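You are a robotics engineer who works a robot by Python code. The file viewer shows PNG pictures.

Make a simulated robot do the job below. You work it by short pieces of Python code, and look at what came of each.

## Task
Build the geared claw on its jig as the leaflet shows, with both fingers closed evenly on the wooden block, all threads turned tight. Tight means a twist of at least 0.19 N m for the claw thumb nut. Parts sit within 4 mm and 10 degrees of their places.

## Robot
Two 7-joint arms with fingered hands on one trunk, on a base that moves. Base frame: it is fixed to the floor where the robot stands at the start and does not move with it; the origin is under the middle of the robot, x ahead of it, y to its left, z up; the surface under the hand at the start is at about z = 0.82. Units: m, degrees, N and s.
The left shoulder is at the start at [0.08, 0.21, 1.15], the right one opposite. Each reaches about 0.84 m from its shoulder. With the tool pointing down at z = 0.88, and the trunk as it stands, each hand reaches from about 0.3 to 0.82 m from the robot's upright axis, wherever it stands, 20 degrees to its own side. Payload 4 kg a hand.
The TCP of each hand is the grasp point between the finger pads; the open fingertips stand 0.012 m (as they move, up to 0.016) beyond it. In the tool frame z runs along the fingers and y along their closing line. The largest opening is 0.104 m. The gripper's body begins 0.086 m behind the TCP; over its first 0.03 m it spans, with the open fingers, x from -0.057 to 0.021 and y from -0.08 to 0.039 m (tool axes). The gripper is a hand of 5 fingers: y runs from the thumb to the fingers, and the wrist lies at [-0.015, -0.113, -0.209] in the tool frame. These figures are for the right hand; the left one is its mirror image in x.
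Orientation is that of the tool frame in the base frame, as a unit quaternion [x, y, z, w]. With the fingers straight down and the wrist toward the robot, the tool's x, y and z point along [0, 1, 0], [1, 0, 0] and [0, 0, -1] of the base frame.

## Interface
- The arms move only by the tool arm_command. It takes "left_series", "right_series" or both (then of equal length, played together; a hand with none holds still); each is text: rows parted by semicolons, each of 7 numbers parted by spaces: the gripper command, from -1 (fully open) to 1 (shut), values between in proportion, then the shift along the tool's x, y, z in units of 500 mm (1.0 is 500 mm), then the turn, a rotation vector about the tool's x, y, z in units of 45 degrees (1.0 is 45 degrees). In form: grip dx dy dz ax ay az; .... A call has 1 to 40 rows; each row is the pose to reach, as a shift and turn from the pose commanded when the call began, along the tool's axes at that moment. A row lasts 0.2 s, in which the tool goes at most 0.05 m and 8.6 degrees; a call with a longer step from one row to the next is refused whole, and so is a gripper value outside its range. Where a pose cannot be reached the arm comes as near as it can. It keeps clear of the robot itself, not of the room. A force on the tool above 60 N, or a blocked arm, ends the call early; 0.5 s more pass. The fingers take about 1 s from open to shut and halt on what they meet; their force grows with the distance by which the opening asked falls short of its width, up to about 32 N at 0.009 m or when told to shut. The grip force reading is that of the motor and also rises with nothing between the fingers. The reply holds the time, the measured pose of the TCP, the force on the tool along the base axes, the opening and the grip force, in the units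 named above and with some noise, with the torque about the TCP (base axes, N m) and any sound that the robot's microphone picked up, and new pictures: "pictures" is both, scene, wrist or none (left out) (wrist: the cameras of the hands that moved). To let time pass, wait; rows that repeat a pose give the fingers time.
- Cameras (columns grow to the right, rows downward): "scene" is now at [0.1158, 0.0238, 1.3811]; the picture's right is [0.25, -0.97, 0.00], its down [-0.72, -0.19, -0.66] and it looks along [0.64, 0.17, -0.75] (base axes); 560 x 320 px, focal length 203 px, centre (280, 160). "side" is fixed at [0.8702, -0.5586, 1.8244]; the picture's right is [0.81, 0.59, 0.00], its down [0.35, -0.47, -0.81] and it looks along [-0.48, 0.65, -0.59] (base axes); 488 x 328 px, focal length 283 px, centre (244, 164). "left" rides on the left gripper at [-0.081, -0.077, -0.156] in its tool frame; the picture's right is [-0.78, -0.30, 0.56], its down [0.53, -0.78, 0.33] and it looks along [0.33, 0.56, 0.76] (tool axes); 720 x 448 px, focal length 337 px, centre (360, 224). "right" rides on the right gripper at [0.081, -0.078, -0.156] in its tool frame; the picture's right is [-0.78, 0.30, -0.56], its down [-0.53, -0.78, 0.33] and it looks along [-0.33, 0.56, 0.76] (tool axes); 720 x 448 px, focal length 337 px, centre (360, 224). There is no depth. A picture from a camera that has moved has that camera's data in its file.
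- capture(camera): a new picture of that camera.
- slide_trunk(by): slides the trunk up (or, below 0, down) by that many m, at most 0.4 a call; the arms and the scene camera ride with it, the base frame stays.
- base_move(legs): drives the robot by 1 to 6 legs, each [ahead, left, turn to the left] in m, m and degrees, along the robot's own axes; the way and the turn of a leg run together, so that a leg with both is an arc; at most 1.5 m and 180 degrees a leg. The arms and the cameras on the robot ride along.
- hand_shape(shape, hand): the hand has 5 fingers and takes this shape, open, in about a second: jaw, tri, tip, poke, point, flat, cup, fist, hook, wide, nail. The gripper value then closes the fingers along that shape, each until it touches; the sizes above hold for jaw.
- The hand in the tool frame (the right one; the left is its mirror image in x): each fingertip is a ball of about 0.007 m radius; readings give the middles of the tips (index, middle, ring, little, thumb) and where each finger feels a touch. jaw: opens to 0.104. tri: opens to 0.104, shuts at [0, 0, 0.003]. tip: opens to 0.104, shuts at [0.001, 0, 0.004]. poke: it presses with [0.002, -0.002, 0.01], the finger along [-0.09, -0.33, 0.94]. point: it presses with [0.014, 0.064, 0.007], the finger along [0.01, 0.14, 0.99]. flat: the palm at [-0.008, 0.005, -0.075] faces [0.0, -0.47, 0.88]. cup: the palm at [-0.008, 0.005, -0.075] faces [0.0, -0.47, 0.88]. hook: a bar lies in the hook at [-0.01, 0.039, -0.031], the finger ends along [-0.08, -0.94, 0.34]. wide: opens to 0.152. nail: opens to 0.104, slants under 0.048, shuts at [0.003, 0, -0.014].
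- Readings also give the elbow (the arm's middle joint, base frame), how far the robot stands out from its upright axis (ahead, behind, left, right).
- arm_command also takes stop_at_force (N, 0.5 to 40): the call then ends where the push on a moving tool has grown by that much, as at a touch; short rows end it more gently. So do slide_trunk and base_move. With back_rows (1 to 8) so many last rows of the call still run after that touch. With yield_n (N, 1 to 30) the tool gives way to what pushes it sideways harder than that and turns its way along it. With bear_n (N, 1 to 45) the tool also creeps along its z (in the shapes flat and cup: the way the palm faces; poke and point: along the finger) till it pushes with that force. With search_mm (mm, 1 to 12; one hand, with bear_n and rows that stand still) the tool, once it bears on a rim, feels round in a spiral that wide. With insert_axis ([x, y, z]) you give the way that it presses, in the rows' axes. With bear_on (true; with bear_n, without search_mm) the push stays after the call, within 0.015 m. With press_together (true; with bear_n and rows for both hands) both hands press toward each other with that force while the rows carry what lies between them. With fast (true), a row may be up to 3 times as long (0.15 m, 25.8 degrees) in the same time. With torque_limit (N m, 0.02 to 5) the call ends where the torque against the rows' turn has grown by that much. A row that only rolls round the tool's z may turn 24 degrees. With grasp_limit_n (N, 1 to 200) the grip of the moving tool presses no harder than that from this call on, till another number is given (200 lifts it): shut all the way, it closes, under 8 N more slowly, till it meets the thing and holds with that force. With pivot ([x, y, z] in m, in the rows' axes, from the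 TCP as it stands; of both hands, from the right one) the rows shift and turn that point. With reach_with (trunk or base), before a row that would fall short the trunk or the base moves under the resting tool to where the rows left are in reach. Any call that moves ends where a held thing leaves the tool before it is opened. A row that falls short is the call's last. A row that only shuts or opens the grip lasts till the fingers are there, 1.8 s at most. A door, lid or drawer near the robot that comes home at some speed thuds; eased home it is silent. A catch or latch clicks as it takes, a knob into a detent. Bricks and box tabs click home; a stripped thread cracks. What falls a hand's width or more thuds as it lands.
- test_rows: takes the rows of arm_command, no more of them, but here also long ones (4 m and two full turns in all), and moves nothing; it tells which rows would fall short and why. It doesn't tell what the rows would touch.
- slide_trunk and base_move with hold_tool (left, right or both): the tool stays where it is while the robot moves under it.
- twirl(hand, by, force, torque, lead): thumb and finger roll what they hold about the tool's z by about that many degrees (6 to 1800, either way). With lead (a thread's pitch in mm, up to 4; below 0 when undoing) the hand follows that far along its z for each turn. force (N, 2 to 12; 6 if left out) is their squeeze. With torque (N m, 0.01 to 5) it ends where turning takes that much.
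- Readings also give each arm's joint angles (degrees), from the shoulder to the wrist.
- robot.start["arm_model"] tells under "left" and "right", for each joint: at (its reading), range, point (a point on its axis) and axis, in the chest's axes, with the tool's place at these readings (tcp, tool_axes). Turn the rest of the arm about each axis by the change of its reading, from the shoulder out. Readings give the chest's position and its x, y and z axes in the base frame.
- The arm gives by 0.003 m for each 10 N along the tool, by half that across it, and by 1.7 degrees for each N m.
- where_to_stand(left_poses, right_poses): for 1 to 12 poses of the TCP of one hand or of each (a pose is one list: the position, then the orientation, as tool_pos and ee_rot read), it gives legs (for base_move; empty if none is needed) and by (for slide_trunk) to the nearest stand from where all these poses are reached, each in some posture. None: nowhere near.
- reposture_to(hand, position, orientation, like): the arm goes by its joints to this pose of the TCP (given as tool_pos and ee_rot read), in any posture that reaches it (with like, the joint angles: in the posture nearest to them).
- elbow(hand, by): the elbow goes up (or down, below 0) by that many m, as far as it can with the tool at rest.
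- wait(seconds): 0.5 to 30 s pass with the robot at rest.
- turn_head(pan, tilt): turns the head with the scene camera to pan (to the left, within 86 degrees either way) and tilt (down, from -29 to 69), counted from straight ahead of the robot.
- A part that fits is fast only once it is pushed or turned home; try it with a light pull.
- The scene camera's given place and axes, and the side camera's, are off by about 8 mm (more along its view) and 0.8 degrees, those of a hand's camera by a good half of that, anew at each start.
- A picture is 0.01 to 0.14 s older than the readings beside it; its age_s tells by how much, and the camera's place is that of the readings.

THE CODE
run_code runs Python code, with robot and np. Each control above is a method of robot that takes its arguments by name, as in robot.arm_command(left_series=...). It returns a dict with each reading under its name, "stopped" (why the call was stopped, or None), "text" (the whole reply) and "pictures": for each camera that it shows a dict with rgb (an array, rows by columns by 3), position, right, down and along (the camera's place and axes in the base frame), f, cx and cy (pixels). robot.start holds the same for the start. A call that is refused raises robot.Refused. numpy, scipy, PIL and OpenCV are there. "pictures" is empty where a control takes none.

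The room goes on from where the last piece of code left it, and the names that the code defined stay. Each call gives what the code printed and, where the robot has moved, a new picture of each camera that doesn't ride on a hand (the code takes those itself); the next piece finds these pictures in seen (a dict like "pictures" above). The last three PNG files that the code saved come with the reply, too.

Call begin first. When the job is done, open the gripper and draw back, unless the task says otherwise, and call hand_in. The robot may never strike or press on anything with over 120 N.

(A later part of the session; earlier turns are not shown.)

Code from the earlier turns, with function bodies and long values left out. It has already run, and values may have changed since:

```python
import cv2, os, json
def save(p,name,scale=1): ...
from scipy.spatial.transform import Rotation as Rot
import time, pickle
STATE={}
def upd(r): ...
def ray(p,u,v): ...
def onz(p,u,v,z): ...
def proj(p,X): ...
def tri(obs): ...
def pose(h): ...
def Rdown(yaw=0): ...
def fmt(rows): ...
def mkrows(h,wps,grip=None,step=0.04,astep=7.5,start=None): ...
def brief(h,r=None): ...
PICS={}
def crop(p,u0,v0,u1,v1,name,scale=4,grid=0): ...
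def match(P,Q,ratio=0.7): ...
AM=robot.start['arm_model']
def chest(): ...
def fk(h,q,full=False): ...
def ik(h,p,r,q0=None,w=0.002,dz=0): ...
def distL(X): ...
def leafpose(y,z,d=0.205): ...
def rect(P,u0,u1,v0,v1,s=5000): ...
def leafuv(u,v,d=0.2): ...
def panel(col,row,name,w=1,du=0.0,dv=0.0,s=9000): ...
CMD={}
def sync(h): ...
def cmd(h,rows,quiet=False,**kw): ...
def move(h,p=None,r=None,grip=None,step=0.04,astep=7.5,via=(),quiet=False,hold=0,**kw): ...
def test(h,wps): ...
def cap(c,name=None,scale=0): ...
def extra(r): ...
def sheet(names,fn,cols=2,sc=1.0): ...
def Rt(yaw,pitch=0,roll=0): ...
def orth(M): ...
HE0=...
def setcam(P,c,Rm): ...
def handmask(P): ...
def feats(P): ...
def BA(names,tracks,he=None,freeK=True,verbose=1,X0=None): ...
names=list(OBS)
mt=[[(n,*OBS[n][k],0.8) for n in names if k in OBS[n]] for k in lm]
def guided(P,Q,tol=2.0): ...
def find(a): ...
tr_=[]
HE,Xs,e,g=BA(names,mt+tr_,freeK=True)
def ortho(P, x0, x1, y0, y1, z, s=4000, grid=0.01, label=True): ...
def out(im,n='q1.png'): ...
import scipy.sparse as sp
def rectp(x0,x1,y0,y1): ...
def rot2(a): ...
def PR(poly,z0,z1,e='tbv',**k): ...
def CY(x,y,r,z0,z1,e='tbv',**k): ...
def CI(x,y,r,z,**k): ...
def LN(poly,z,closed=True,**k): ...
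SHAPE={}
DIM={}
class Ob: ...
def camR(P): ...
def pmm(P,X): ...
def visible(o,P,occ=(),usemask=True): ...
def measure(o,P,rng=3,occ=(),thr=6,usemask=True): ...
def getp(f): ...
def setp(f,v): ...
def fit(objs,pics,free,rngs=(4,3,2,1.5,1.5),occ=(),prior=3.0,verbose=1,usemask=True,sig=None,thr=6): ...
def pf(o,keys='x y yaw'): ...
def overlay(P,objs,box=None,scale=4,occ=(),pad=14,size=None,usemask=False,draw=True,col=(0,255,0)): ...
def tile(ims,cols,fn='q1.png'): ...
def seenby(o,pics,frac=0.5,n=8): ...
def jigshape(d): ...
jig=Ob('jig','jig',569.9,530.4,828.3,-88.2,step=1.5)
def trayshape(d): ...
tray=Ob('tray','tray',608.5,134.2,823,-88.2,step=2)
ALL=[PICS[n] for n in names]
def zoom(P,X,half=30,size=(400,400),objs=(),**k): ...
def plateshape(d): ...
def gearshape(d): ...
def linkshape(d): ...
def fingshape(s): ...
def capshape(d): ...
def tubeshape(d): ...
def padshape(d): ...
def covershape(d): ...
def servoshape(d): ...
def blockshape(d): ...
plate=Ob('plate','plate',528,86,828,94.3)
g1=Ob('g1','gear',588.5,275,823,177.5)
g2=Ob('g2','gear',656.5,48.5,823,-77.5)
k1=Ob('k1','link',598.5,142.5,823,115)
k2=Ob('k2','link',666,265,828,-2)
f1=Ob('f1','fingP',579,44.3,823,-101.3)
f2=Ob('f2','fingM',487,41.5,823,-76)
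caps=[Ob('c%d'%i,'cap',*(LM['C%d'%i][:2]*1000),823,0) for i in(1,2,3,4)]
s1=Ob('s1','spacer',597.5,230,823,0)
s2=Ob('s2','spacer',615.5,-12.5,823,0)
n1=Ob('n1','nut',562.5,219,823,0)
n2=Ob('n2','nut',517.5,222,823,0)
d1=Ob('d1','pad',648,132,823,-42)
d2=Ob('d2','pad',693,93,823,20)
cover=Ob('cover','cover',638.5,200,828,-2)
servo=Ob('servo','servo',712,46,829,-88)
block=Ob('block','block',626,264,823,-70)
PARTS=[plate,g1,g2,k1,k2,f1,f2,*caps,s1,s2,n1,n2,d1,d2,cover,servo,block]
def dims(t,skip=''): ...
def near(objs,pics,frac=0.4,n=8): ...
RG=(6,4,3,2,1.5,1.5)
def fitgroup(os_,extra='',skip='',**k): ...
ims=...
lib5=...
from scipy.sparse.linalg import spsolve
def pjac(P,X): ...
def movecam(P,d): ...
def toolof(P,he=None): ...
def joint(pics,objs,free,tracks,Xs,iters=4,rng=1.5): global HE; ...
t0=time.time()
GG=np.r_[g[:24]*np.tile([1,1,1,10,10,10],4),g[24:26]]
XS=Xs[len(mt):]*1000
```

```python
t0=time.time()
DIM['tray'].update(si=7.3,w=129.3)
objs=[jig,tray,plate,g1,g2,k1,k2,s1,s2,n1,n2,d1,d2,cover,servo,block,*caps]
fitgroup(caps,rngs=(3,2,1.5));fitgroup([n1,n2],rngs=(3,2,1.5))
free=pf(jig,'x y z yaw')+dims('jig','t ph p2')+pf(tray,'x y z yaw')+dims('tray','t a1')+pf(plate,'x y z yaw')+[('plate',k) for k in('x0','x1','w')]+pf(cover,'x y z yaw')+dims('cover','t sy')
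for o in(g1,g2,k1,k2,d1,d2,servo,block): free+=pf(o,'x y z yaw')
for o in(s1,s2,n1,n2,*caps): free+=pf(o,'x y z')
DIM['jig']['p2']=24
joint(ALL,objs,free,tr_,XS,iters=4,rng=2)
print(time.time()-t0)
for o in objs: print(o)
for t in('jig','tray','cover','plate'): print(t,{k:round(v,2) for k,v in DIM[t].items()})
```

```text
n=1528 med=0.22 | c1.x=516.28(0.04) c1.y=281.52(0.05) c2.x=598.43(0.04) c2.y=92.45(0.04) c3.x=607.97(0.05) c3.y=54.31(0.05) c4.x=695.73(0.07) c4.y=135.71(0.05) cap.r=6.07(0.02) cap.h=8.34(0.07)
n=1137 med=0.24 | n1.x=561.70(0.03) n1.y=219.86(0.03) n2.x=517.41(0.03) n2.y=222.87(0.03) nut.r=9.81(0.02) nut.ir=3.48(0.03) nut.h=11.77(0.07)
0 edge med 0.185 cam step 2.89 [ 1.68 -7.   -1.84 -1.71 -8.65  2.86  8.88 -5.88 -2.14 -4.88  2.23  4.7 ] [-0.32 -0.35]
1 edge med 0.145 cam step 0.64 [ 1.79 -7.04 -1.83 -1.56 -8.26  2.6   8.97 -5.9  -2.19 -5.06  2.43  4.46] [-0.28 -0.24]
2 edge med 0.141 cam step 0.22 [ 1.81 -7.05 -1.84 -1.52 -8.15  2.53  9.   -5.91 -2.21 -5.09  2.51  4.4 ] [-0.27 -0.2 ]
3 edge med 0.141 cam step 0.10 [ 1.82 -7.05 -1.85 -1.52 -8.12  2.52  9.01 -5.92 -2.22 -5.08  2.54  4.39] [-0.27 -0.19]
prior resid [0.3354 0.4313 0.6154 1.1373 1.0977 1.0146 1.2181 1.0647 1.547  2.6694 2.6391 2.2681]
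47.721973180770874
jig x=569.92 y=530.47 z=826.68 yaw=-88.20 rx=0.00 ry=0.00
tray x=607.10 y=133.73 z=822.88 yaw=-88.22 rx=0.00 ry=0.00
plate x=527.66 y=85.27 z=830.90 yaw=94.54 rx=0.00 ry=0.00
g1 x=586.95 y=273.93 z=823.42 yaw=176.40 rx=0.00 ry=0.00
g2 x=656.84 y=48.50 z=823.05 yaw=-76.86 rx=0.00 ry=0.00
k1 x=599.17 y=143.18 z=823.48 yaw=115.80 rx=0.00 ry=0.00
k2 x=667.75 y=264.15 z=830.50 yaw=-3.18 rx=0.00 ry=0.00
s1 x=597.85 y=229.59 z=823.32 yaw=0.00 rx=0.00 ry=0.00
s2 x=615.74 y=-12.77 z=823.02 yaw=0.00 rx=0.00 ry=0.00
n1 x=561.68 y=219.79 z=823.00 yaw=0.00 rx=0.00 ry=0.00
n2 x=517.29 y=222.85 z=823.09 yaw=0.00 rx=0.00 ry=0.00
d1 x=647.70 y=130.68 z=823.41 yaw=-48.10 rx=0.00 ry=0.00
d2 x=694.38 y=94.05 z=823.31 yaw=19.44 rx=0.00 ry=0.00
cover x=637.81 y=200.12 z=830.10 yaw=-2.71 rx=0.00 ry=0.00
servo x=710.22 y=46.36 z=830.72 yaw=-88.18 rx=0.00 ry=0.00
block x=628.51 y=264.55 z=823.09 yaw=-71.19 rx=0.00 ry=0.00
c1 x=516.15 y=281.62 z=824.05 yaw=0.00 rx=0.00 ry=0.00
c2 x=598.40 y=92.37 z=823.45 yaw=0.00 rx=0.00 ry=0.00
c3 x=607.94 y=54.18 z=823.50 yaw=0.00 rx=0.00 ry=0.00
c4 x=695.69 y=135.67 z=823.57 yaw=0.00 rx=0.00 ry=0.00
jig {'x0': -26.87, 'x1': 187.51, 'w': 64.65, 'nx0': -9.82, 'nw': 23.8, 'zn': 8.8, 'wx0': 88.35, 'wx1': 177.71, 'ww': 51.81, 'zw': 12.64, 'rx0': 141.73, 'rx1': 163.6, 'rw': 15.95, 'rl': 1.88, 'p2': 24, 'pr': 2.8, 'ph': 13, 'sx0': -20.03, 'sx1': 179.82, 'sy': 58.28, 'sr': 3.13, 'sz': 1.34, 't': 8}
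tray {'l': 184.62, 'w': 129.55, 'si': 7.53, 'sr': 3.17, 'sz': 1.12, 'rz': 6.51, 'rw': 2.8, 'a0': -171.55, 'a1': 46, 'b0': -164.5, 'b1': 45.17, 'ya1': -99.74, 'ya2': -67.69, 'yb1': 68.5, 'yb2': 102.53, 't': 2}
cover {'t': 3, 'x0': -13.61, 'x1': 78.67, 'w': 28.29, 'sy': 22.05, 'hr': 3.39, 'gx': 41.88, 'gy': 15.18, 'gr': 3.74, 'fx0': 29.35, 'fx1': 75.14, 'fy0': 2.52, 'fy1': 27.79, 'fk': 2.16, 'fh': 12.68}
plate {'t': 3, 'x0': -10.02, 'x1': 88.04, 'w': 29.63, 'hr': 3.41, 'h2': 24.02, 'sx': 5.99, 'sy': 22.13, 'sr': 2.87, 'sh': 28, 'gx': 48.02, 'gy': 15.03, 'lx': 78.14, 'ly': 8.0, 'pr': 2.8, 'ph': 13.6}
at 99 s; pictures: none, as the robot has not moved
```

```python
# descriptor map of the leaflet points
MD=[];MI=[]
for j,t in enumerate(tr_):
    if abs(distL(XS[j]/1000))<0.02 and XS[j][2]>835 and XS[j][1]<560:
        for o in t:
            kp=PICS[o[0]]['kp'];q=np.argmin(np.abs(kp-o[1:3]).sum(1));MD.append(PICS[o[0]]['de'][q]);MI.append(j)
MD=np.array(MD);MI=np.array(MI);print(len(MI),len(set(MI)))
lib6=r'''
from scipy.spatial import cKDTree
LAND=[jig,tray]      # fixed landmarks
LOOSE=[]             # parts at rest whose pose is known (landmarks and occluders)
def initcam(P):
    hp,hr=HE[P['cam']];setcam(P,P['tp']+P['tr'].apply(hp),(P['tr']*hr).as_matrix());P['f']=337.4+GG[24+int(P['cam']=='right')]
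def loc(P,marks=None,occ=(),verbose=1,usesift=True):
    initcam(P);marks=LAND+LOOSE if marks is None else marks;hp,hr=HE[P['cam']]
    pts=np.zeros((0,3));puv=np.zeros((0,2))
    if usesift:
        kp,de=feats(P);X=XS[MI];uv=pmm(P,X);ok=((X-P['position']*1000)@P['along']>30);tree=cKDTree(uv[ok]);idx=np.where(ok)[0];a=[];b=[]
        for i,nb in enumerate(tree.query_ball_point(kp,9)):
            if nb:
                nb=idx[nb];d=np.linalg.norm(MD[nb]-de[i],axis=1);j=d.argmin()
                if d[j]<200: a.append(X[nb[j]]);b.append(kp[i])
        if len(a)>8: pts=np.array(a);puv=np.array(b)
    cam=P['position']*1000
    for it,rng in enumerate((5,3,2,1.5)):
        Ms=[]
        for o in marks:
            k,m,n,w=measure(o,P,rng,list(marks)+list(occ))
            if len(k)>3: Ms.append((o.edges(P['position']*1000)[0][k],m,n,w))
        if Ms: X,m,n,w0=[np.concatenate(x) for x in zip(*Ms)]
        for sub in range(5):
            Js=[];es=[];ws=[]
            if Ms:
                uv,JX,Jt=pjac(P,X);e=((uv-m)*n).sum(1);Js.append(np.c_[-np.einsum('ni,nij->nj',n,JX),np.einsum('ni,nij->nj',n,Jt)]);es.append(e);ws.append(w0/(1+(e/max(0.35,rng/3/(1+sub/2)))**2)/0.9**2);em=np.median(np.abs(e))
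            if len(pts):
                uv,JX,Jt=pjac(P,pts);e=uv-puv;Js.append(np.concatenate([-JX,Jt],2).reshape(-1,6));es.append(e.ravel());ws.append(np.repeat(1/(1+(e**2).sum(1)/max(0.4,rng/2/(1+sub))**2)/0.7**2,2));pm=np.median(np.abs(e))
            tp,tr=toolof(P);arm=(tp-P['position'])*1000
            Jp=np.zeros((6,6));Jp[:3,:3]=np.eye(3);Jp[:3,3:]=-np.cross(np.eye(3),arm).T*-1e-3;Jp[3:,3:]=np.eye(3)
            Js.append(Jp);es.append(np.r_[(tp-P['tp'])*1000,(tr*P['tr'].inv()).as_rotvec()*1000]);ws.append(1/np.array([0.8,0.8,0.8,1.5,1.5,1.5])**2)
            J=np.vstack(Js);e=np.concatenate(es);w=np.concatenate(ws);H=J.T@(J*w[:,None]);movecam(P,-np.linalg.solve(H,J.T@(w*e)))
    tp,tr=toolof(P);P['vp'],P['vr']=tp,tr;sd=np.sqrt(np.diag(Jp@np.linalg.inv(H)@Jp.T))
    if verbose: print('loc %s: edges %d (%.2f) pts %d (%.2f) tool=%s sd=%s | -meas %s %s | -cmd %s %s'%(P['name'],len(m) if Ms else 0,em if Ms else 0,len(pts),pm if len(pts) else 0,np.round(tp*1000,2),np.round(sd[:3],2),np.round((tp-P['tp'])*1000,1),np.round(np.degrees((tr*P['tr'].inv()).as_rotvec()),2),np.round((tp-P['cp'])*1000,1),np.round(np.degrees((tr*P['cr'].inv()).as_rotvec()),2)))
    return P
_AX={h:(np.array(AM[h]['axis'])/np.linalg.norm(AM[h]['axis'],axis=1)[:,None],np.array(AM[h]['point']),np.array(AM[h]['at']),np.array(AM[h]['tcp']),orth(np.array(AM[h]['tool_axes']).T)) for h in AM}
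def fkj(h,q):
    ax,pt,at,tcp,ta=_AX[h];c,C=chest();Rm=C.copy();t=c.copy();A=[];B=[]
    for i in range(7):
        A.append(Rm@ax[i]);B.append(Rm@pt[i]+t);Ri=cv2.Rodrigues(ax[i]*np.radians(q[i]-at[i]))[0];t=t+Rm@(pt[i]-Ri@pt[i]);Rm=Rm@Ri
    P=Rm@tcp+t;A=np.array(A);B=np.array(B)
    return P,Rm@ta,np.vstack([np.cross(A,P-B).T,A.T])*np.pi/180,B
def ik(h,p,r,q0=None,dz=0):
    rg=np.array(AM[h]['range']);mid=rg.mean(1);half=(rg[:,1]-rg[:,0])/2;q=np.array(STATE[h+'_joint angles'] if q0 is None else q0,float);p=np.array(p,float)-[0,0,dz];Rt_=r.as_matrix();W=np.array([5,5,5,1,1,1.])
    for it in range(60):
        P,Q,J,B=fkj(h,q);e=np.r_[p-P,cv2.Rodrigues(Rt_@Q.T)[0].ravel()]*W;J=J*W[:,None];u=(q-mid)/half;k=0.02 if it<50 else 0.002
        Jn=np.diag(3*k*u**2/half);d=np.linalg.solve(J.T@J+Jn.T@Jn+2e-7*np.eye(7),J.T@e-Jn.T@(k*u**3));d*=min(1,15/np.abs(d).max());q=np.clip(q+d,rg[:,0],rg[:,1])
    P,Q,J,B=fkj(h,q)
    return np.round(q,1),np.linalg.norm(P-p),np.degrees(np.linalg.norm(cv2.Rodrigues(Rt_@Q.T)[0])),np.min(half-np.abs(q-mid)),B[3]+[0,0,dz]
def reach(h,p,r,q0=None,dz=0):
    a=ik(h,p,r,q0,dz);return int(a[3]) if a[1]<0.003 and a[2]<1 else -1
def eyepose(h,r,target,dist,px):
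    """TCP position so that the target is seen at pixel px from dist"""
    hp,hr=HE[h];d=np.array([(px[0]-360)/337.2,(px[1]-224)/337.2,1]);d=(r*hr).apply(d/np.linalg.norm(d));c=np.array(target)-d*dist
    return c-r.apply(hp),c,d
'''
exec(lib6)
LOOSE[:]=[o for o in PARTS if o not in(f1,f2)]
import copy
for n in('r3','r9','l2'):
    P={k:v for k,v in PICS[n].items()};a=toolof(PICS[n])[0];t0=time.time();loc(P);print((P['vp']-a)*1000,time.time()-t0)
for yaw,pitch,roll in((-50,0,-30),(-60,0,-40),(-60,0,-50),(-40,10,-40)):
    r=Rt(0);r=Rot.from_euler('x',roll,degrees=True)*Rt(yaw,pitch)
    p,c,d=eyepose('left',r,(0.56,0.40,1.0),0.30,(520,200));print(yaw,pitch,roll,p,c,d,reach('left',p,r))
```

```text
10138 2500
loc r3: edges 4263 (0.15) pts 84 (0.11) tool=[561.53  59.66 910.63] sd=[0.04 0.05 0.08] | -meas [-0.4 -0.2 -0.4] [0.02 0.03 0.  ] | -cmd [ 1.5 -0.3  0.6] [-0.31  0.19  0.  ]
[ 0.0061  0.0028 -0.0068] 2.186070442199707
loc r9: edges 1288 (0.11) pts 1120 (0.09) tool=[599.94 421.76 899.45] sd=[0.02 0.03 0.05] | -meas [-0.5  0.5 -0.3] [-0.09  0.01 -0.07] | -cmd [-0.1  1.8 -0.5] [-0.17  0.09  0.07]
[ 0.0005 -0.0034 -0.0047] 1.0045626163482666
loc l2: edges 1570 (0.14) pts 708 (0.10) tool=[601.3  579.17 899.94] sd=[0.05 0.05 0.1 ] | -meas [ 0.4 -0.   1. ] [-0.03  0.02  0.01] | -cmd [ 1.3 -0.8 -0.1] [ 0.14 -0.17 -0.33]
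[-0.0053  0.0031 -0.0323] 0.9784672260284424
-50 0 -30 [0.6058 0.5393 1.05  ] [0.4911 0.63   1.1799] [ 0.2296 -0.7665 -0.5998] 41
-60 0 -40 [0.6217 0.5387 1.0311] [0.5111 0.6656 1.1306] [ 0.1629 -0.8853 -0.4355] 36
-60 0 -50 [0.6217 0.542  1.0065] [0.5111 0.6843 1.0825] [ 0.1629 -0.9475 -0.2751] 32
-40 10 -40 [0.574  0.5542 1.0059] [0.4387 0.6525 1.1072] [ 0.4044 -0.8418 -0.3574] 36
at 99 s; pictures: none, as the robot has not moved
```

```python
move('right',(0.56,0.38,1.0),Rdown(0),grip=0.77,hold=1)
rE=Rot.from_euler('x',-50,degrees=True)*Rt(-60,0)
p,c,d=eyepose('left',rE,(0.56,0.38,1.02),0.29,(520,200))
move('left',p,rE,hold=1)
print(STATE['right_fingertips'],STATE['right_opening'])
Pn=cap('left','hn1');initcam(Pn);Pn['rt']=pose('right');Pn['rtips']=np.array(STATE['right_fingertips']);Qn=cap('right','hn1r')
move('right',grip=-0.12,hold=2);print(STATE['right_fingertips'],STATE['right_opening'])
Pn2=cap('left','hn2');initcam(Pn2)
upd(robot.hand_shape(shape='tip',hand='right'))
move('right',grip=0.77,hold=2);print(STATE['right_fingertips'],STATE['right_opening'])
Pt=cap('left','ht1');initcam(Pt);Qt=cap('right','ht1r')
move('right',grip=-0.12,hold=2);print(STATE['right_fingertips'],STATE['right_opening'])
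Pt2=cap('left','ht2');initcam(Pt2)
def side(P,x0,x1,z0,z1,y,s=5000):
    xs=x1-(np.arange(int((x1-x0)*s))+.5)/s;zs=z1-(np.arange(int((z1-z0)*s))+.5)/s;X,Z=np.meshgrid(xs,zs)
    uv=(proj(P,np.c_[X.ravel(),np.full(X.size,y),Z.ravel()])-.5).reshape(*X.shape,2).astype(np.float32);im=cv2.remap(P['rgb'],uv[...,0],uv[...,1],cv2.INTER_CUBIC).copy()
    for x in np.arange(x0,x1,0.01):
        for z in np.arange(z0,z1,0.01): cv2.circle(im,(int((x1-x)*s),int((z1-z)*s)),1,(0,255,0),-1)
    cv2.circle(im,(int(im.shape[1]/2),int((z1-z0-0.02)*s)),4,(255,0,0),1)
    return im
tp=pose('right')[0]
tile([side(P,tp[0]-0.07,tp[0]+0.07,tp[2]-0.02,tp[2]+0.1,tp[1]) for P in(Pn,Pn2,Pt,Pt2)],2)
tile([Qn['rgb'],Qt['rgb']],2,'q2.png')
```

```text
R t=103 p=[0.5583 0.3787 0.9988] yaw=0.0 z=[ 0.    -0.003 -1.   ] F=[-0.2, 0.1, 0.3] T=[0.02, 0.03, -0.04] op=0.0122 gf=0.2
L t=106 p=[0.6236 0.5132 1.0221] yaw=-48.0 z=[-0.003 -0.768 -0.641] F=[-0.6, -0.2, -0.3] T=[-0.02, 0.01, -0.01] op=0.0001 gf=0.0
[[0.0039, 0.0131, -0.0139], [-0.009, -0.0045, -0.0468], [-0.025, -0.0065, -0.0556], [-0.0365, -0.0079, -0.0612], [0.0028, -0.014, -0.0147]] 0.0122
R t=107 p=[0.5583 0.3785 0.9988] yaw=0.0 z=[ 0.    -0.003 -1.   ] F=[-1.0, -0.3, 0.3] T=[0.0, -0.02, 0.01] op=0.0577 gf=0.0
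[[0.0, 0.0368, -0.0065], [-0.009, -0.0045, -0.0468], [-0.025, -0.0065, -0.0556], [-0.0365, -0.0079, -0.0612], [0.0004, -0.0372, -0.0068]] 0.0577
R t=110 p=[0.5583 0.3785 0.9988] yaw=0.0 z=[ 0.    -0.003 -1.   ] F=[-0.1, -0.2, 0.3] T=[-0.03, 0.0, 0.0] op=0.0110 gf=0.0
[[0.0004, 0.0126, 0.0037], [-0.009, -0.0045, -0.0468], [-0.025, -0.0067, -0.0556], [-0.0365, -0.0079, -0.0623], [0.0001, -0.0142, 0.0033]] 0.011
R t=112 p=[0.5583 0.3785 0.9988] yaw=0.0 z=[ 0.    -0.003 -1.   ] F=[-0.4, -0.7, 0.4] T=[0.01, 0.0, -0.01] op=0.0574 gf=0.0
[[-0.0004, 0.036, 0.0039], [-0.009, -0.0045, -0.0468], [-0.025, -0.0067, -0.0556], [-0.0365, -0.0079, -0.0623], [-0.0007, -0.0369, 0.0034]] 0.0574
at 112 s; pictures: scene, side, q1.png, q2.png
```

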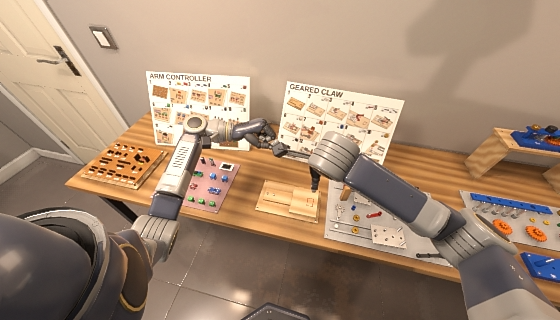

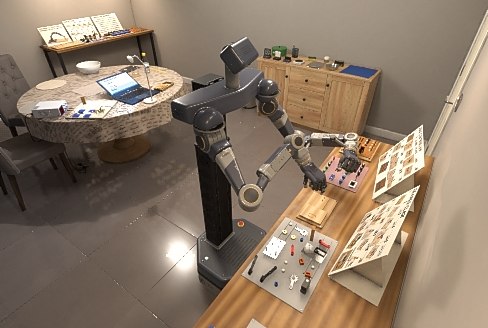

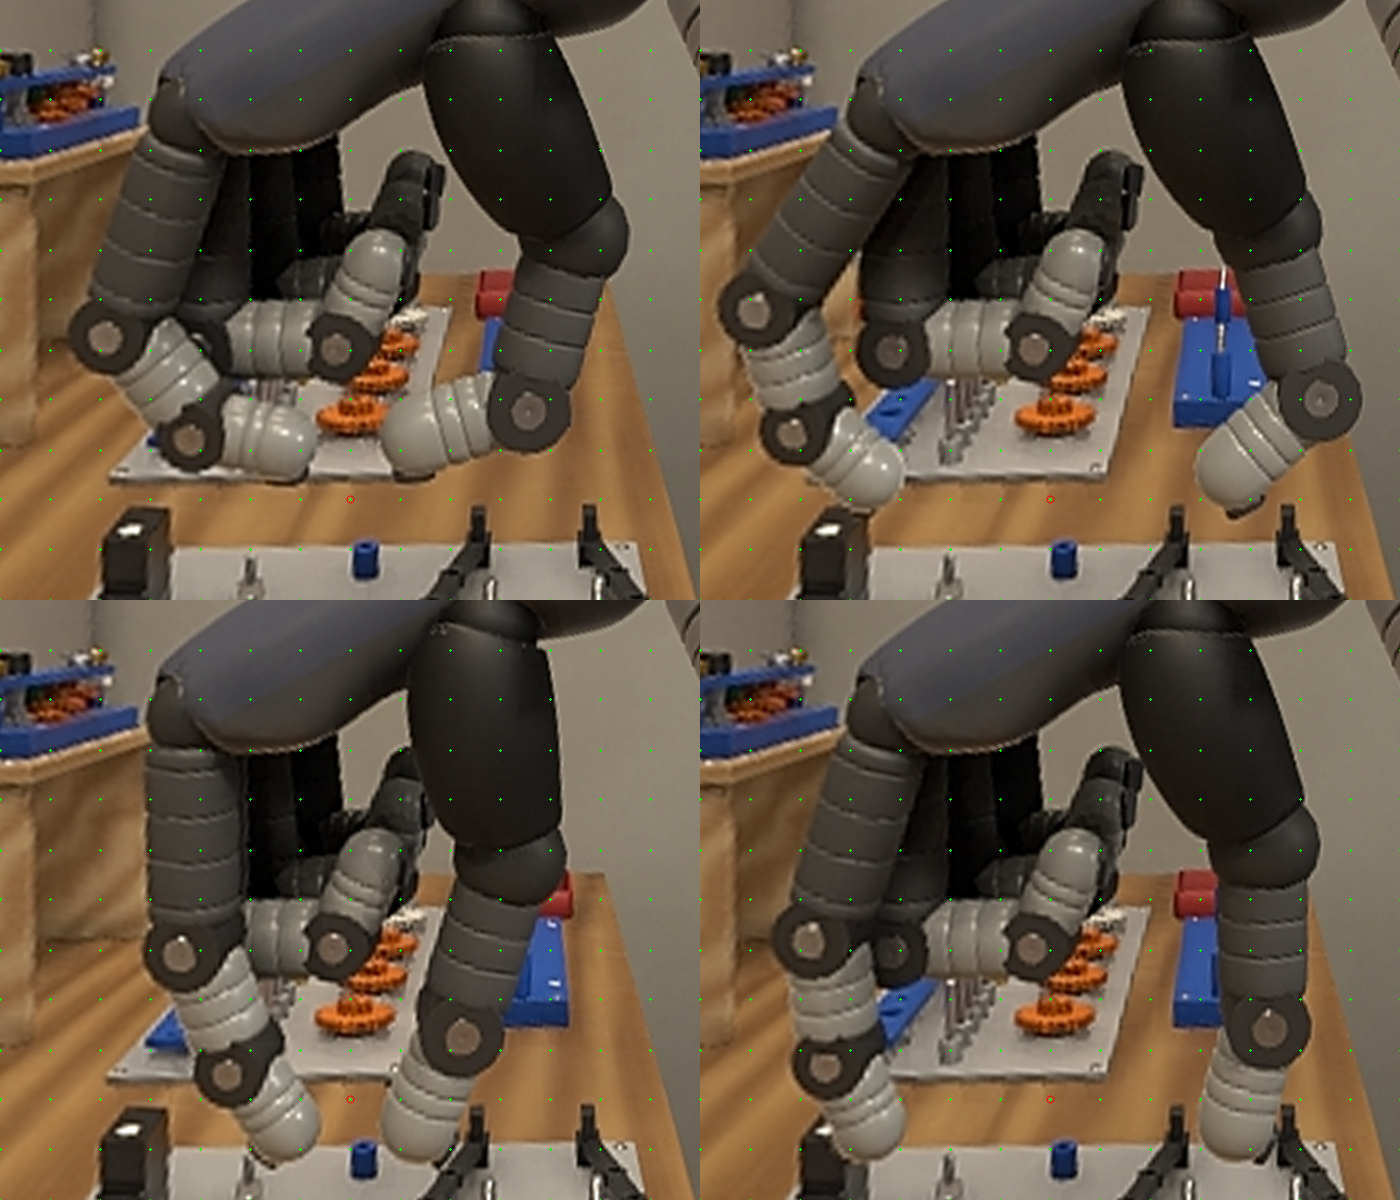

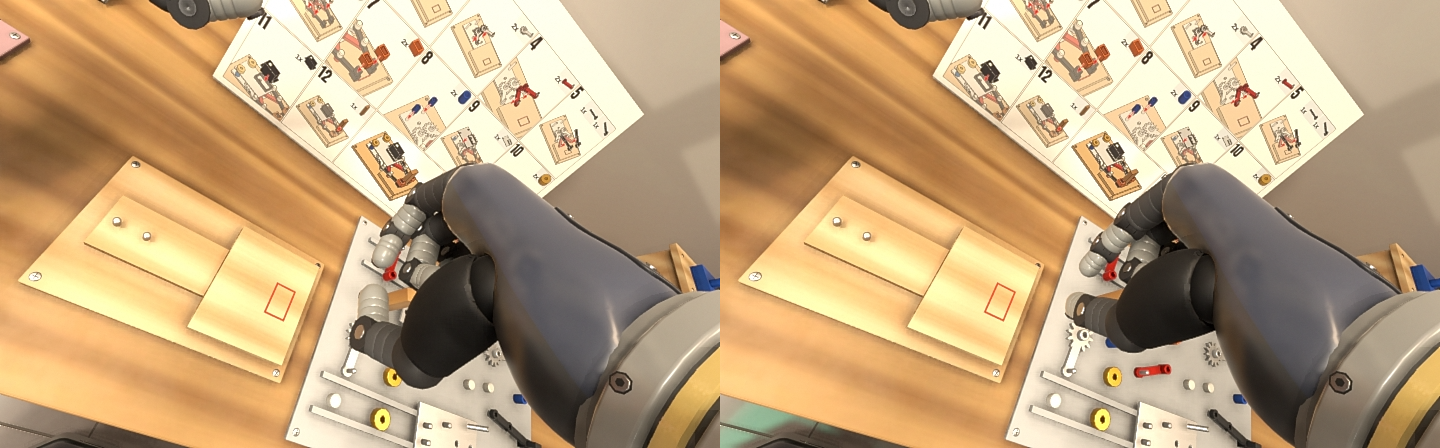

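```python
move('left',(0.55,0.72,1.05),Rdown(-20),via=[((0.6,0.62,1.04),None)],quiet=True)
t0=time.time()
pc=plate.w(42,0,1.5)/1000;print(pc)
for h,pos in(('right',pc),('left',pc),('right',(0.571,0.488,0.84)),('left',(0.571,0.488,0.84))):
  for dz in(0,0.08,0.16):
    for sgn in(1,-1):
        q=STATE[h+'_joint angles'];s=''
        for yaw in range(4,186,20):
            a=ik(h,pos,Rdown(sgn*yaw),q,dz);q=a[0];s+=' %3s'%(int(a[3]) if a[1]<0.003 and a[2]<1 else '--')
        print(h,np.round(pos,2),dz,sgn,s,q,a[4])
print(time.time()-t0)
```

```text
[0.5243 0.1271 0.8324]
right [0.52 0.13 0.83] 0 1   28  25  24  31  39  32  25  19  15  13 [  30.2   74.8 -107.5   57.   101.4 -101.1 -156.3] [ 0.4046 -0.003   1.1563]
right [0.52 0.13 0.83] 0 -1   30  35  30  19  38  37  30  23  17  14 [ -26.2   74.   105.9   56.1 -102.6 -100.8  152.1] [0.4174 0.3053 1.1519]
right [0.52 0.13 0.83] 0.08 1   24  26  24  36  40  34  28  22  18   9 [  25.3   63.4 -103.4   43.3   91.3  -97.4 -163. ] [0.399  0.027  1.1788]
right [0.52 0.13 0.83] 0.08 -1   24  27  33  30  23  38  32  25  20  12 [-21.1  62.7 101.4  42.2 -92.4 -97.2 159.2] [0.409  0.2749 1.1753]
right [0.52 0.13 0.83] 0.16 1   23  26  41  44  43  37  27  17   7  -- [  12.1   52.9  -88.7   18.    78.9  -92.3 -172. ] [0.3932 0.0905 1.2079]
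right [0.52 0.13 0.83] 0.16 -1   22  26  34  41  32  39  34  28  14   0 [ -7.   52.7  84.6  15.9 -78.6 -92.4 172. ] [0.398  0.2088 1.2058]
left [0.52 0.13 0.83] 0 1   33  22  --  --  --  --  --  --  --  -- [-37.  100.1  36.7   2.  -31.5 -89.1 172. ] [0.3977 0.3912 1.2663]
left [0.52 0.13 0.83] 0 -1   37  46  56  55  47  32   1  --  --  -- [ -60.5   95.8  -35.6    2.    58.9  -91.1 -158.3] [0.3237 0.3253 1.2432]
left [0.52 0.13 0.83] 0.08 1   24  --  --  --  --  --  --  --  --  -- [-40.6  98.6  27.8   2.  -27.4 -82.6 172. ] [0.3876 0.3782 1.3366]
left [0.52 0.13 0.83] 0.08 -1   30  41  44  41  31   9  --  --  --  -- [ -58.8   91.9  -29.     2.    55.2  -83.6 -160.1] [0.3301 0.3289 1.3018]
left [0.52 0.13 0.83] 0.16 1   --  --  --  --  --  --  --  --  --  -- [-47.2  96.2  17.    2.  -20.4 -75.7 172. ] [0.3662 0.3562 1.4028]
left [0.52 0.13 0.83] 0.16 -1   --  15  21  16  --  --  --  --  --  -- [ -56.6   88.3  -22.6    2.    51.1  -76.3 -161.7] [0.3373 0.3351 1.3622]
right [0.57 0.49 0.84] 0 1   35  46  54  57  54  46  28  --  --  -- [ -48.8   86.9  -46.5    2.    63.7  -99.1 -165.6] [0.3745 0.3755 1.1992]
right [0.57 0.49 0.84] 0 -1   31  21  28  26  --  --  --  --  --  -- [-19.7  79.7  72.7   2.  -60.  -96.9 172. ] [0.436  0.2769 1.17  ]
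right [0.57 0.49 0.84] 0.08 1   47  58  62  57  47  31   1  --  --  -- [ -49.9   84.3  -40.     2.    60.   -90.4 -169. ] [0.3679 0.3792 1.2639]
right [0.57 0.49 0.84] 0.08 -1   43  36  29  --  --  --  --  --  --  -- [-13.9  76.4  67.6   2.  -62.2 -90.3 172. ] [0.4422 0.2473 1.2314]
right [0.57 0.49 0.84] 0.16 1   41  46  45  39  25  --  --  --  --  -- [ -48.6   82.1  -31.3    2.    54.   -81.9 -170.1] [0.3692 0.3749 1.3312]
right [0.57 0.49 0.84] 0.16 -1   38  23  --  --  --  --  --  --  --  -- [-16.7  82.8  46.6   2.  -49.3 -82.7 172. ] [0.4446 0.2587 1.338 ]
left [0.57 0.49 0.84] 0 1   38  30  28  33  35  27  19  13   9  -- [ -29.5   74.8  104.3   36.9  -94.8 -106.2  172. ] [0.4107 0.42   1.1556]
left [0.57 0.49 0.84] 0 -1   41  43  44  48  45  37  29  21  14  10 [   6.8   72.6  -97.6   36.3  102.4 -104.6 -152.6] [0.452  0.6332 1.1423]
left [0.57 0.49 0.84] 0.08 1   54  43  33  34  37  29  22  16   1  -- [ -20.6   64.2   95.4   18.   -83.4 -100.7  172. ] [0.4142 0.4661 1.1806]
left [0.57 0.49 0.84] 0.08 -1   57  57  51  49  47  40  31  23  17   8 [  -3.3   62.7  -84.4   16.2   87.3 -100.9 -163.7] [0.4351 0.5844 1.17  ]
left [0.57 0.49 0.84] 0.16 1    8   7   1  --  --  --  --  --  --  -- [107.  -50.5 -88.5  36.7 -71.4 -94.9 170.4] [0.2149 0.3547 1.1987]
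left [0.57 0.49 0.84] 0.16 -1   71  71  65  57  46  33  15  --  --  -- [ -22.4   63.6  -52.2    2.    63.4  -89.2 -172. ] [0.4173 0.4944 1.2451]
8.60522198677063
at 115 s; pictures: scene, side
```

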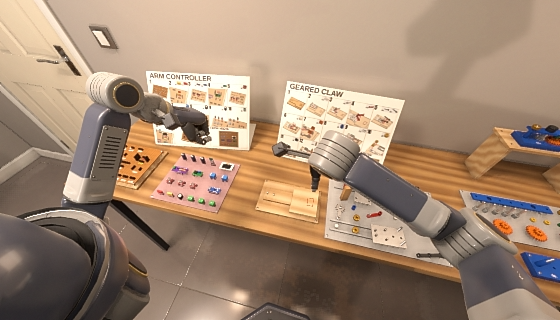

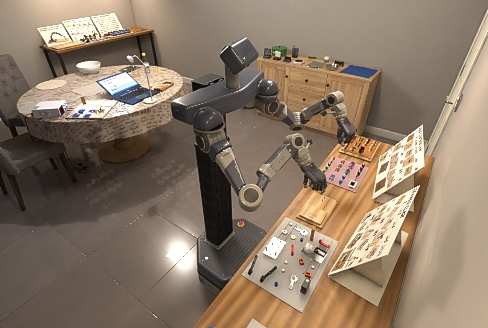

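```python
CNT=[0]
def shot(h='right',name=None,**k):
    CNT[0]+=1;P=cap(h,name or '%s%03d'%(h[0].upper(),CNT[0]));loc(P,**k);return P
move('right',(0.575,0.41,0.865),Rdown(1.8),grip=0.77,hold=1)
P=shot()
for d in((0.001,0,0),(0,0.001,0),(0,0,-0.003),(-0.0005,0,0),(0,0,-0.005),(0,0,0),(0.005,0.005,0)):
    move('right',CMD['right'][0]+d,hold=1,quiet=True);Q=shot(verbose=0)
    print(np.array(d)*1000,np.round((Q['vp']-P['vp'])*1000,2),np.round((Q['tp']-P['tp'])*1000,2),np.round((Q['vp']-Q['cp'])*1000,2),np.round(np.degrees((Q['vr']*Q['cr'].inv()).as_rotvec()),2));P=Q
out(overlay(P,[jig],(0,0,720,448),2))
```

```text
R t=116 p=[0.573  0.4077 0.8672] yaw=1.8 z=[ 0.004 -0.001 -1.   ] F=[-0.7, 0.0, -0.4] T=[0.04, 0.0, -0.01] op=0.0096 gf=0.0
loc R001: edges 1092 (0.12) pts 949 (0.15) tool=[573.57 408.3  866.88] sd=[0.02 0.03 0.05] | -meas [ 0.6  0.6 -0.3] [-0.05  0.08 -0.  ] | -cmd [-1.4 -1.7  1.9] [-0.13 -0.16 -0.02]
[1. 0. 0.] [ 1.07  0.94 -0.6 ] [ 0.9  1.4 -1. ] [-1.36 -0.76  1.28] [-0.12 -0.18 -0.02]
[0. 1. 0.] [0.03 1.23 0.02] [ 0.6  0.6 -0.6] [-1.32 -0.53  1.31] [-0.12 -0.18 -0.01]
[ 0.  0. -3.] [ 0.32 -0.24 -2.58] [ 0.9  0.9 -2.3] [-1.   -0.77  1.72] [-0.12 -0.18 -0.02]
[-0.5  0.   0. ] [-0.02 -0.09 -0.07] [-0.1 -0.1  0. ] [-0.52 -0.85  1.65] [-0.12 -0.18 -0.03]
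[ 0.  0. -5.] [-0.07  0.49 -5.97] [-0.3  0.4 -5.6] [-0.58 -0.36  0.69] [-0.21 -0.14 -0.05]
[0 0 0] [-0.02  0.17  0.3 ] [-0.1  0.1  0.3] [-0.6  -0.19  0.99] [-0.13 -0.18 -0.03]
[5. 5. 0.] [ 7.26  5.62 -0.15] [ 7.9  5.8 -0.4] [1.66 0.43 0.84] [-0.16 -0.18 -0.03]
at 120 s; pictures: scene, side, q1.png
```

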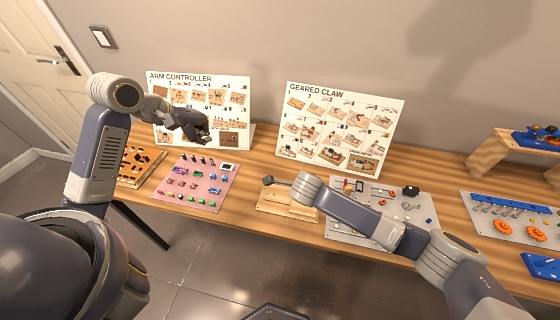

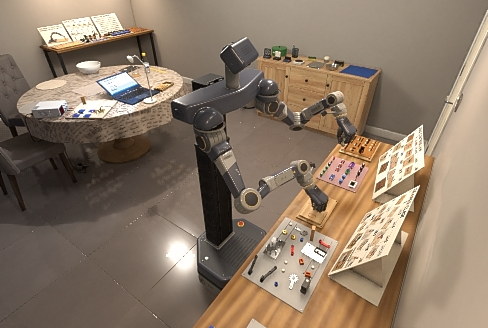

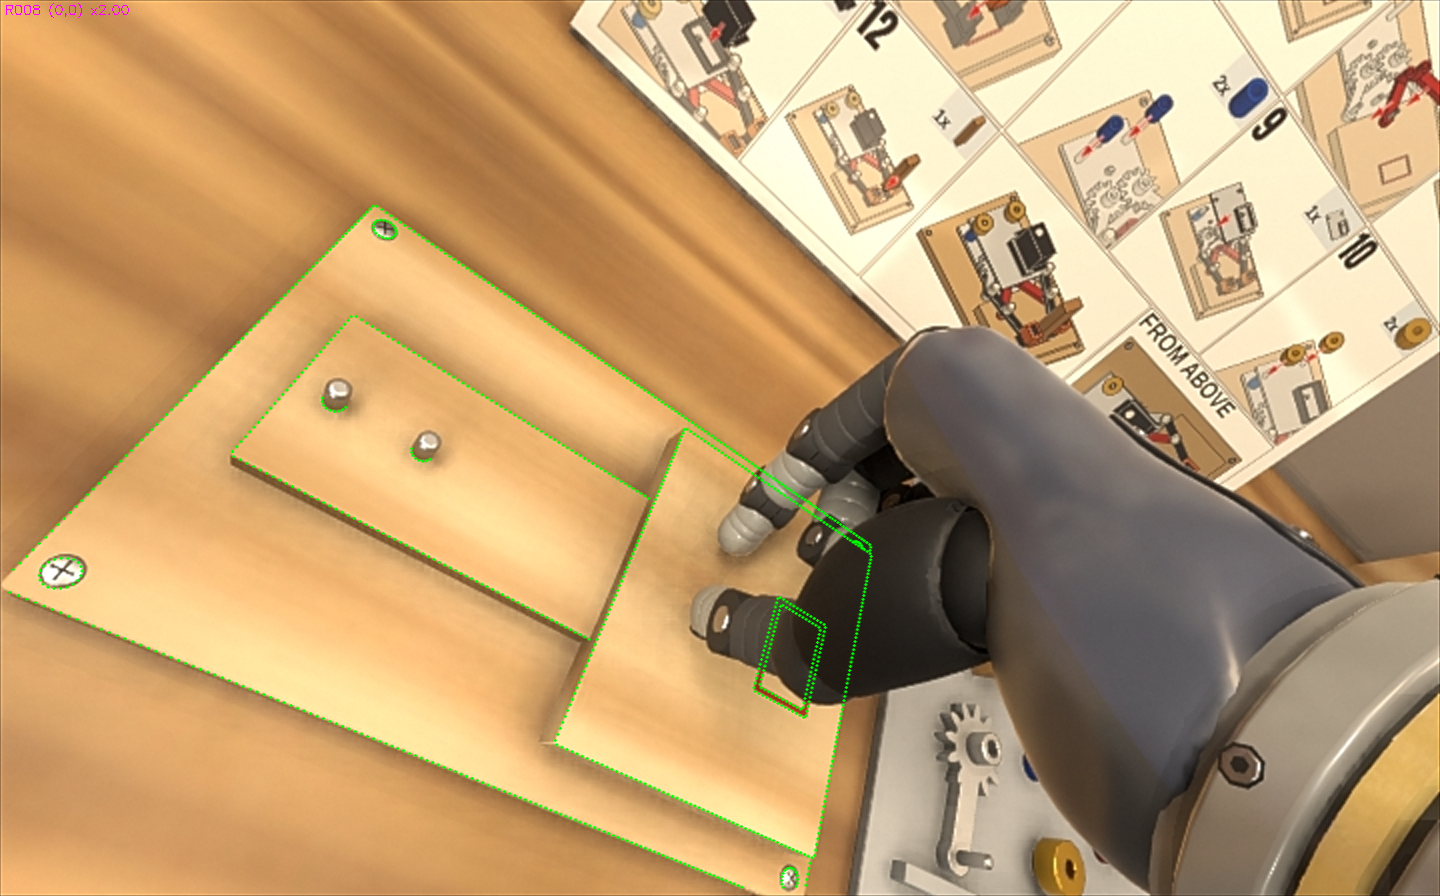

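```python
r=move('right',CMD['right'][0]+[0,0,-0.012],step=0.0005,stop_at_force=2);extra(r)
print(STATE['right_fingertips'])
P=shot();print([k for k in r.keys() if 'touch' in k])
r=upd(robot.wait(seconds=1));brief('right');extra(r)
for i in range(2):
    move('right',CMD['right'][0]+[0,0,-0.0007],hold=3);P=shot();print(STATE['right_fingertips'][0],STATE['right_fingertips'][4])
move('right',CMD['right'][0]+[0,0,0.03],hold=1)
```

```text
R t=123 p=[0.5824 0.4155 0.8541] yaw=1.8 z=[ 0.004 -0.001 -1.   ] F=[0.4, -0.3, -0.5] T=[0.04, 0.01, -0.05] op=0.0134 gf=0.0 STOP: stopped in row 10 (right hand): the force on the tool changed by as much as was asked; the commanded pose now lies on the row's line, as far along as the tool got
right joints allow a turn about the tool's z of: [110.0, -150.0]
stopped in row 10 (right hand): the force on the tool changed by as much as was asked; the commanded pose now lies on the row's line, as far along as the tool got
[[0.0011, 0.0125, 0.004], [-0.009, -0.0045, -0.0468], [-0.025, -0.0067, -0.0556], [-0.0365, -0.0079, -0.0623], [0.0005, -0.0138, 0.0024]]
loc R009: edges 1030 (0.12) pts 875 (0.16) tool=[581.48 416.3  854.72] sd=[0.02 0.03 0.05] | -meas [-0.9  0.8  0.6] [-0.05  0.07 -0.02] | -cmd [-0.9  0.8  0.6] [-0.05  0.07 -0.02]
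[]
R t=124 p=[0.5823 0.4156 0.8544] yaw=1.8 z=[ 0.004 -0.004 -1.   ] F=[-0.2, -0.3, 0.6] T=[0.02, 0.04, -0.04] op=0.0102 gf=0.1

R t=124 p=[0.5829 0.4154 0.8538] yaw=1.6 z=[ 0.003 -0.003 -1.   ] F=[0.7, 1.1, 1.7] T=[-0.01, -0.05, 0.01] op=0.0132 gf=0.0
loc R010: edges 1015 (0.12) pts 884 (0.15) tool=[582.   416.19 854.36] sd=[0.02 0.03 0.05] | -meas [-0.9  0.8  0.6] [ 0.07 -0.04  0.15] | -cmd [-0.4  0.7  1. ] [-0.01  0.04 -0.01]
[0.0015, 0.0121, 0.0039] [-0.0003, -0.0138, 0.0034]
R t=125 p=[0.5822 0.4155 0.8536] yaw=1.8 z=[ 0.007 -0.001 -1.   ] F=[0.2, 0.8, 4.7] T=[0.02, -0.02, 0.0] op=0.0145 gf=0.2
loc R011: edges 1009 (0.13) pts 863 (0.16) tool=[581.33 416.26 854.23] sd=[0.02 0.03 0.05] | -meas [-0.9  0.8  0.6] [ 0.03  0.02 -0.  ] | -cmd [-1.1  0.8  1.5] [ 0.04 -0.14 -0.  ]
[0.0008, 0.014, 0.0041] [0.0001, -0.0139, 0.0015]
R t=126 p=[0.5805 0.413  0.8839] yaw=1.8 z=[ 0.006 -0.003 -1.   ] F=[-0.1, 0.1, -0.4] T=[0.01, 0.04, -0.01] op=0.0121 gf=0.0
at 126 s; pictures: scene, side
```

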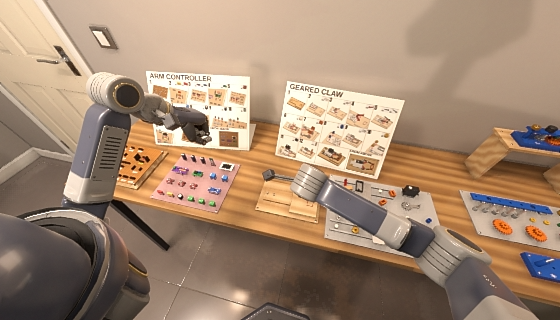

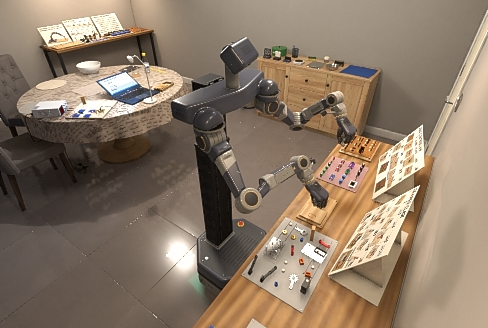

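```python
new=[]
for p,r_ in(((0.62,0.42,0.93),Rt(0,30)),((0.60,0.40,0.94),Rt(0,0,-30)),((0.60,0.40,0.94),Rt(20,0,30)),((0.60,0.38,0.93),Rt(10,-25)),((0.62,0.40,0.93),Rt(30,25,15))):
    move('right',p,r_,hold=1,quiet=True,via=[((0.6,0.4,0.95),None)]);new.append(shot())
move('right',(0.58,0.30,0.99),Rdown(10),quiet=True)
sheet([P['name'] for P in new],'q1.png',3,0.7)
```

```text
loc R012: edges 1280 (0.14) pts 431 (0.19) tool=[616.87 420.71 927.98] sd=[0.04 0.05 0.07] | -meas [-0.3  0.  -0.2] [-0.01 -0.04  0.07] | -cmd [-3.1  0.7 -2. ] [0.21 0.38 0.21]
loc R013: edges 2397 (0.17) pts 459 (0.16) tool=[597.96 402.3  939.04] sd=[0.03 0.04 0.05] | -meas [-0.2  0.8 -1.1] [0.05 0.08 0.01] | -cmd [-2.   2.3 -1. ] [0.05 0.32 0.28]
loc R014: edges 851 (0.10) pts 572 (0.17) tool=[599.26 398.25 940.13] sd=[0.06 0.07 0.09] | -meas [ 1.2 -0.4 -0.5] [ 0.04 -0.05 -0.05] | -cmd [-0.7 -1.7  0.1] [ 0.13  0.16 -0.02]
loc R015: edges 1947 (0.11) pts 551 (0.17) tool=[600.79 380.37 930.58] sd=[0.05 0.04 0.05] | -meas [ 2.2  0.1 -0.1] [-0.03 -0.04  0.15] | -cmd [0.8 0.4 0.6] [0.1  0.14 0.18]
loc R016: edges 971 (0.12) pts 241 (0.24) tool=[618.59 399.55 930.43] sd=[0.04 0.06 0.08] | -meas [-0.9 -1.3  0.2] [-0.03 -0.03 -0.02] | -cmd [-1.4 -0.5  0.4] [-0.18  0.1   0.23]
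at 138 s; pictures: scene, side, q1.png
```

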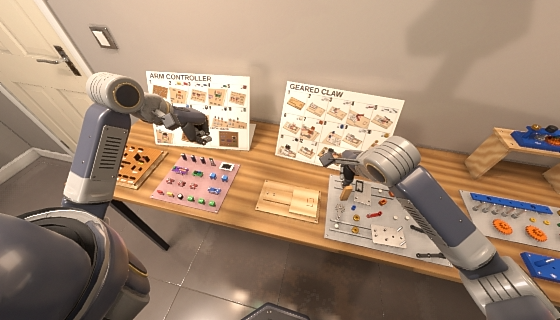

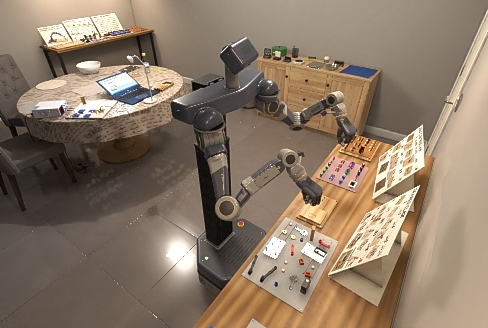

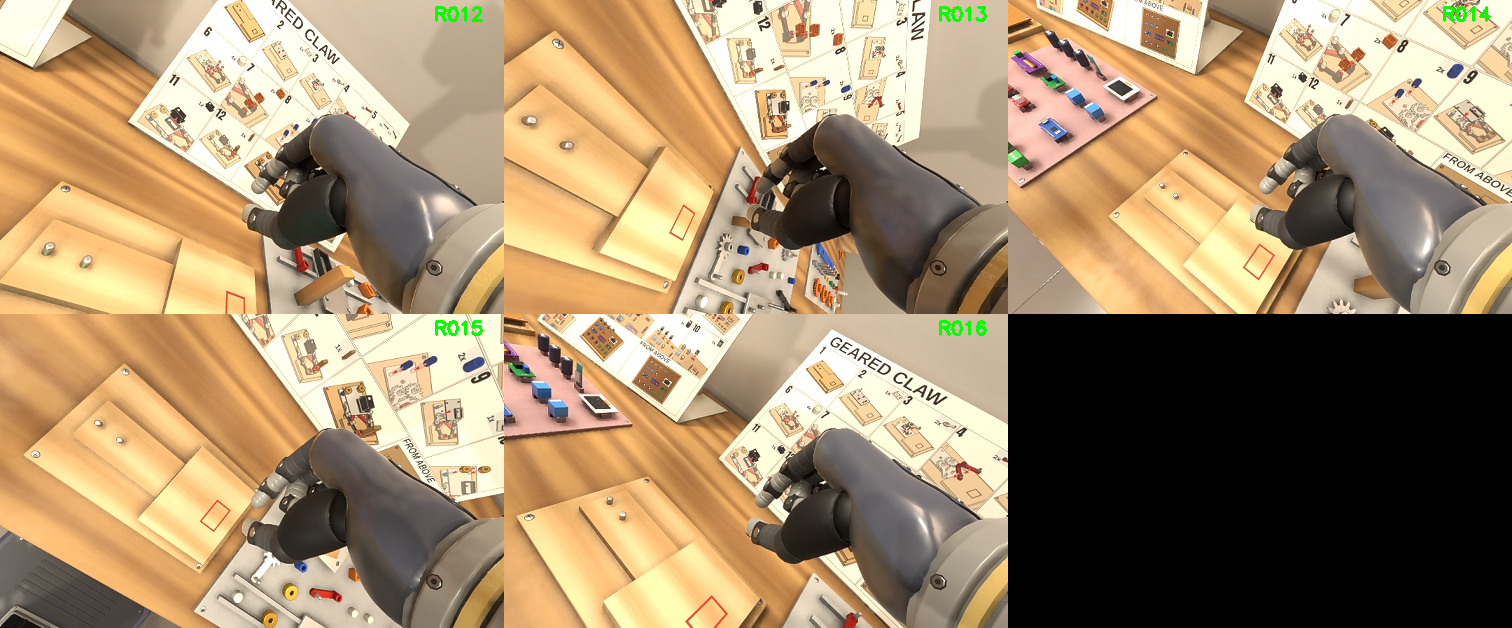

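```python
rows=[];rhs=[]
Pl=[PICS[n] for n in names]+new+[PICS['R001'],PICS['R008']]
for P in Pl:
    tp,tr=toolof(P);s=int(P['cam']=='right');A_=np.zeros((3,9));A_[:,:3]=np.eye(3);A_[:,3+3*s:6+3*s]=-tr.as_matrix();rows.append(A_);rhs.append((P['tp']-tp)*1000)
A_=np.vstack(rows);b_=np.concatenate(rhs);x=np.linalg.lstsq(A_,b_,rcond=None)[0];e=A_@x-b_
print('map shift',x[:3],'dHE left',x[3:6],'right',x[6:],'rms',e.std(),np.sqrt(np.diag(np.linalg.inv(A_.T@A_)))*e.std())
def drawtips(P,tp,tr,tips,dz=0,box=None,sc=7):
    X=tp*1000+tr.apply(np.array(tips)*1000+[0,0,dz]);uv=pmm(P,X);c=uv[[0,4]].mean(0);h=45
    im=overlay(P,[],(c[0]-h,c[1]-h,c[0]+h,c[1]+h),sc)
    for i in(0,4):
        d=X[i]-P['position']*1000;d/=np.linalg.norm(d);a=np.cross(d,[0,0,1]);a/=np.linalg.norm(a);b=np.cross(d,a);t=np.arange(40)*np.pi/20
        for u in pmm(P,X[i]+7*(np.cos(t)[:,None]*a+np.sin(t)[:,None]*b)): cv2.circle(im,tuple(((u-c+h)*sc).astype(int).tolist()),1,(0,255,0),-1)
    return im
tips=np.array([[0.0008,0.0126,0.0038]]*4+[[0.0002,-0.0139,0.003]])
P=PICS['R008'];loc(Pt,usesift=False)
ims=[drawtips(P,P['vp'],P['vr'],tips,dz,sc=5) for dz in(0,2,4)]+[drawtips(Pt,*Pn['rt'],tips,dz,sc=5) for dz in(0,2,4)]
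tile(ims,3)
```

```text
map shift [-0.0618  0.2921  2.2067] dHE left [ 0.1954 -0.1866 -2.1911] right [ 0.3566  0.1012 -2.1913] rms 0.4830063366512706 [0.2403 0.2378 0.4272 0.2779 0.2797 0.4579 0.2451 0.2477 0.4278]
loc ht1: edges 6091 (0.19) pts 0 (0.00) tool=[ 624.85  514.38 1021.19] sd=[0.11 0.11 0.15] | -meas [ 1.2  1.  -1. ] [-0.18 -0.01 -0.1 ] | -cmd [ 1.5  1.9 -2.6] [-0.29  0.06 -0.07]
at 138 s; pictures: q1.png
```

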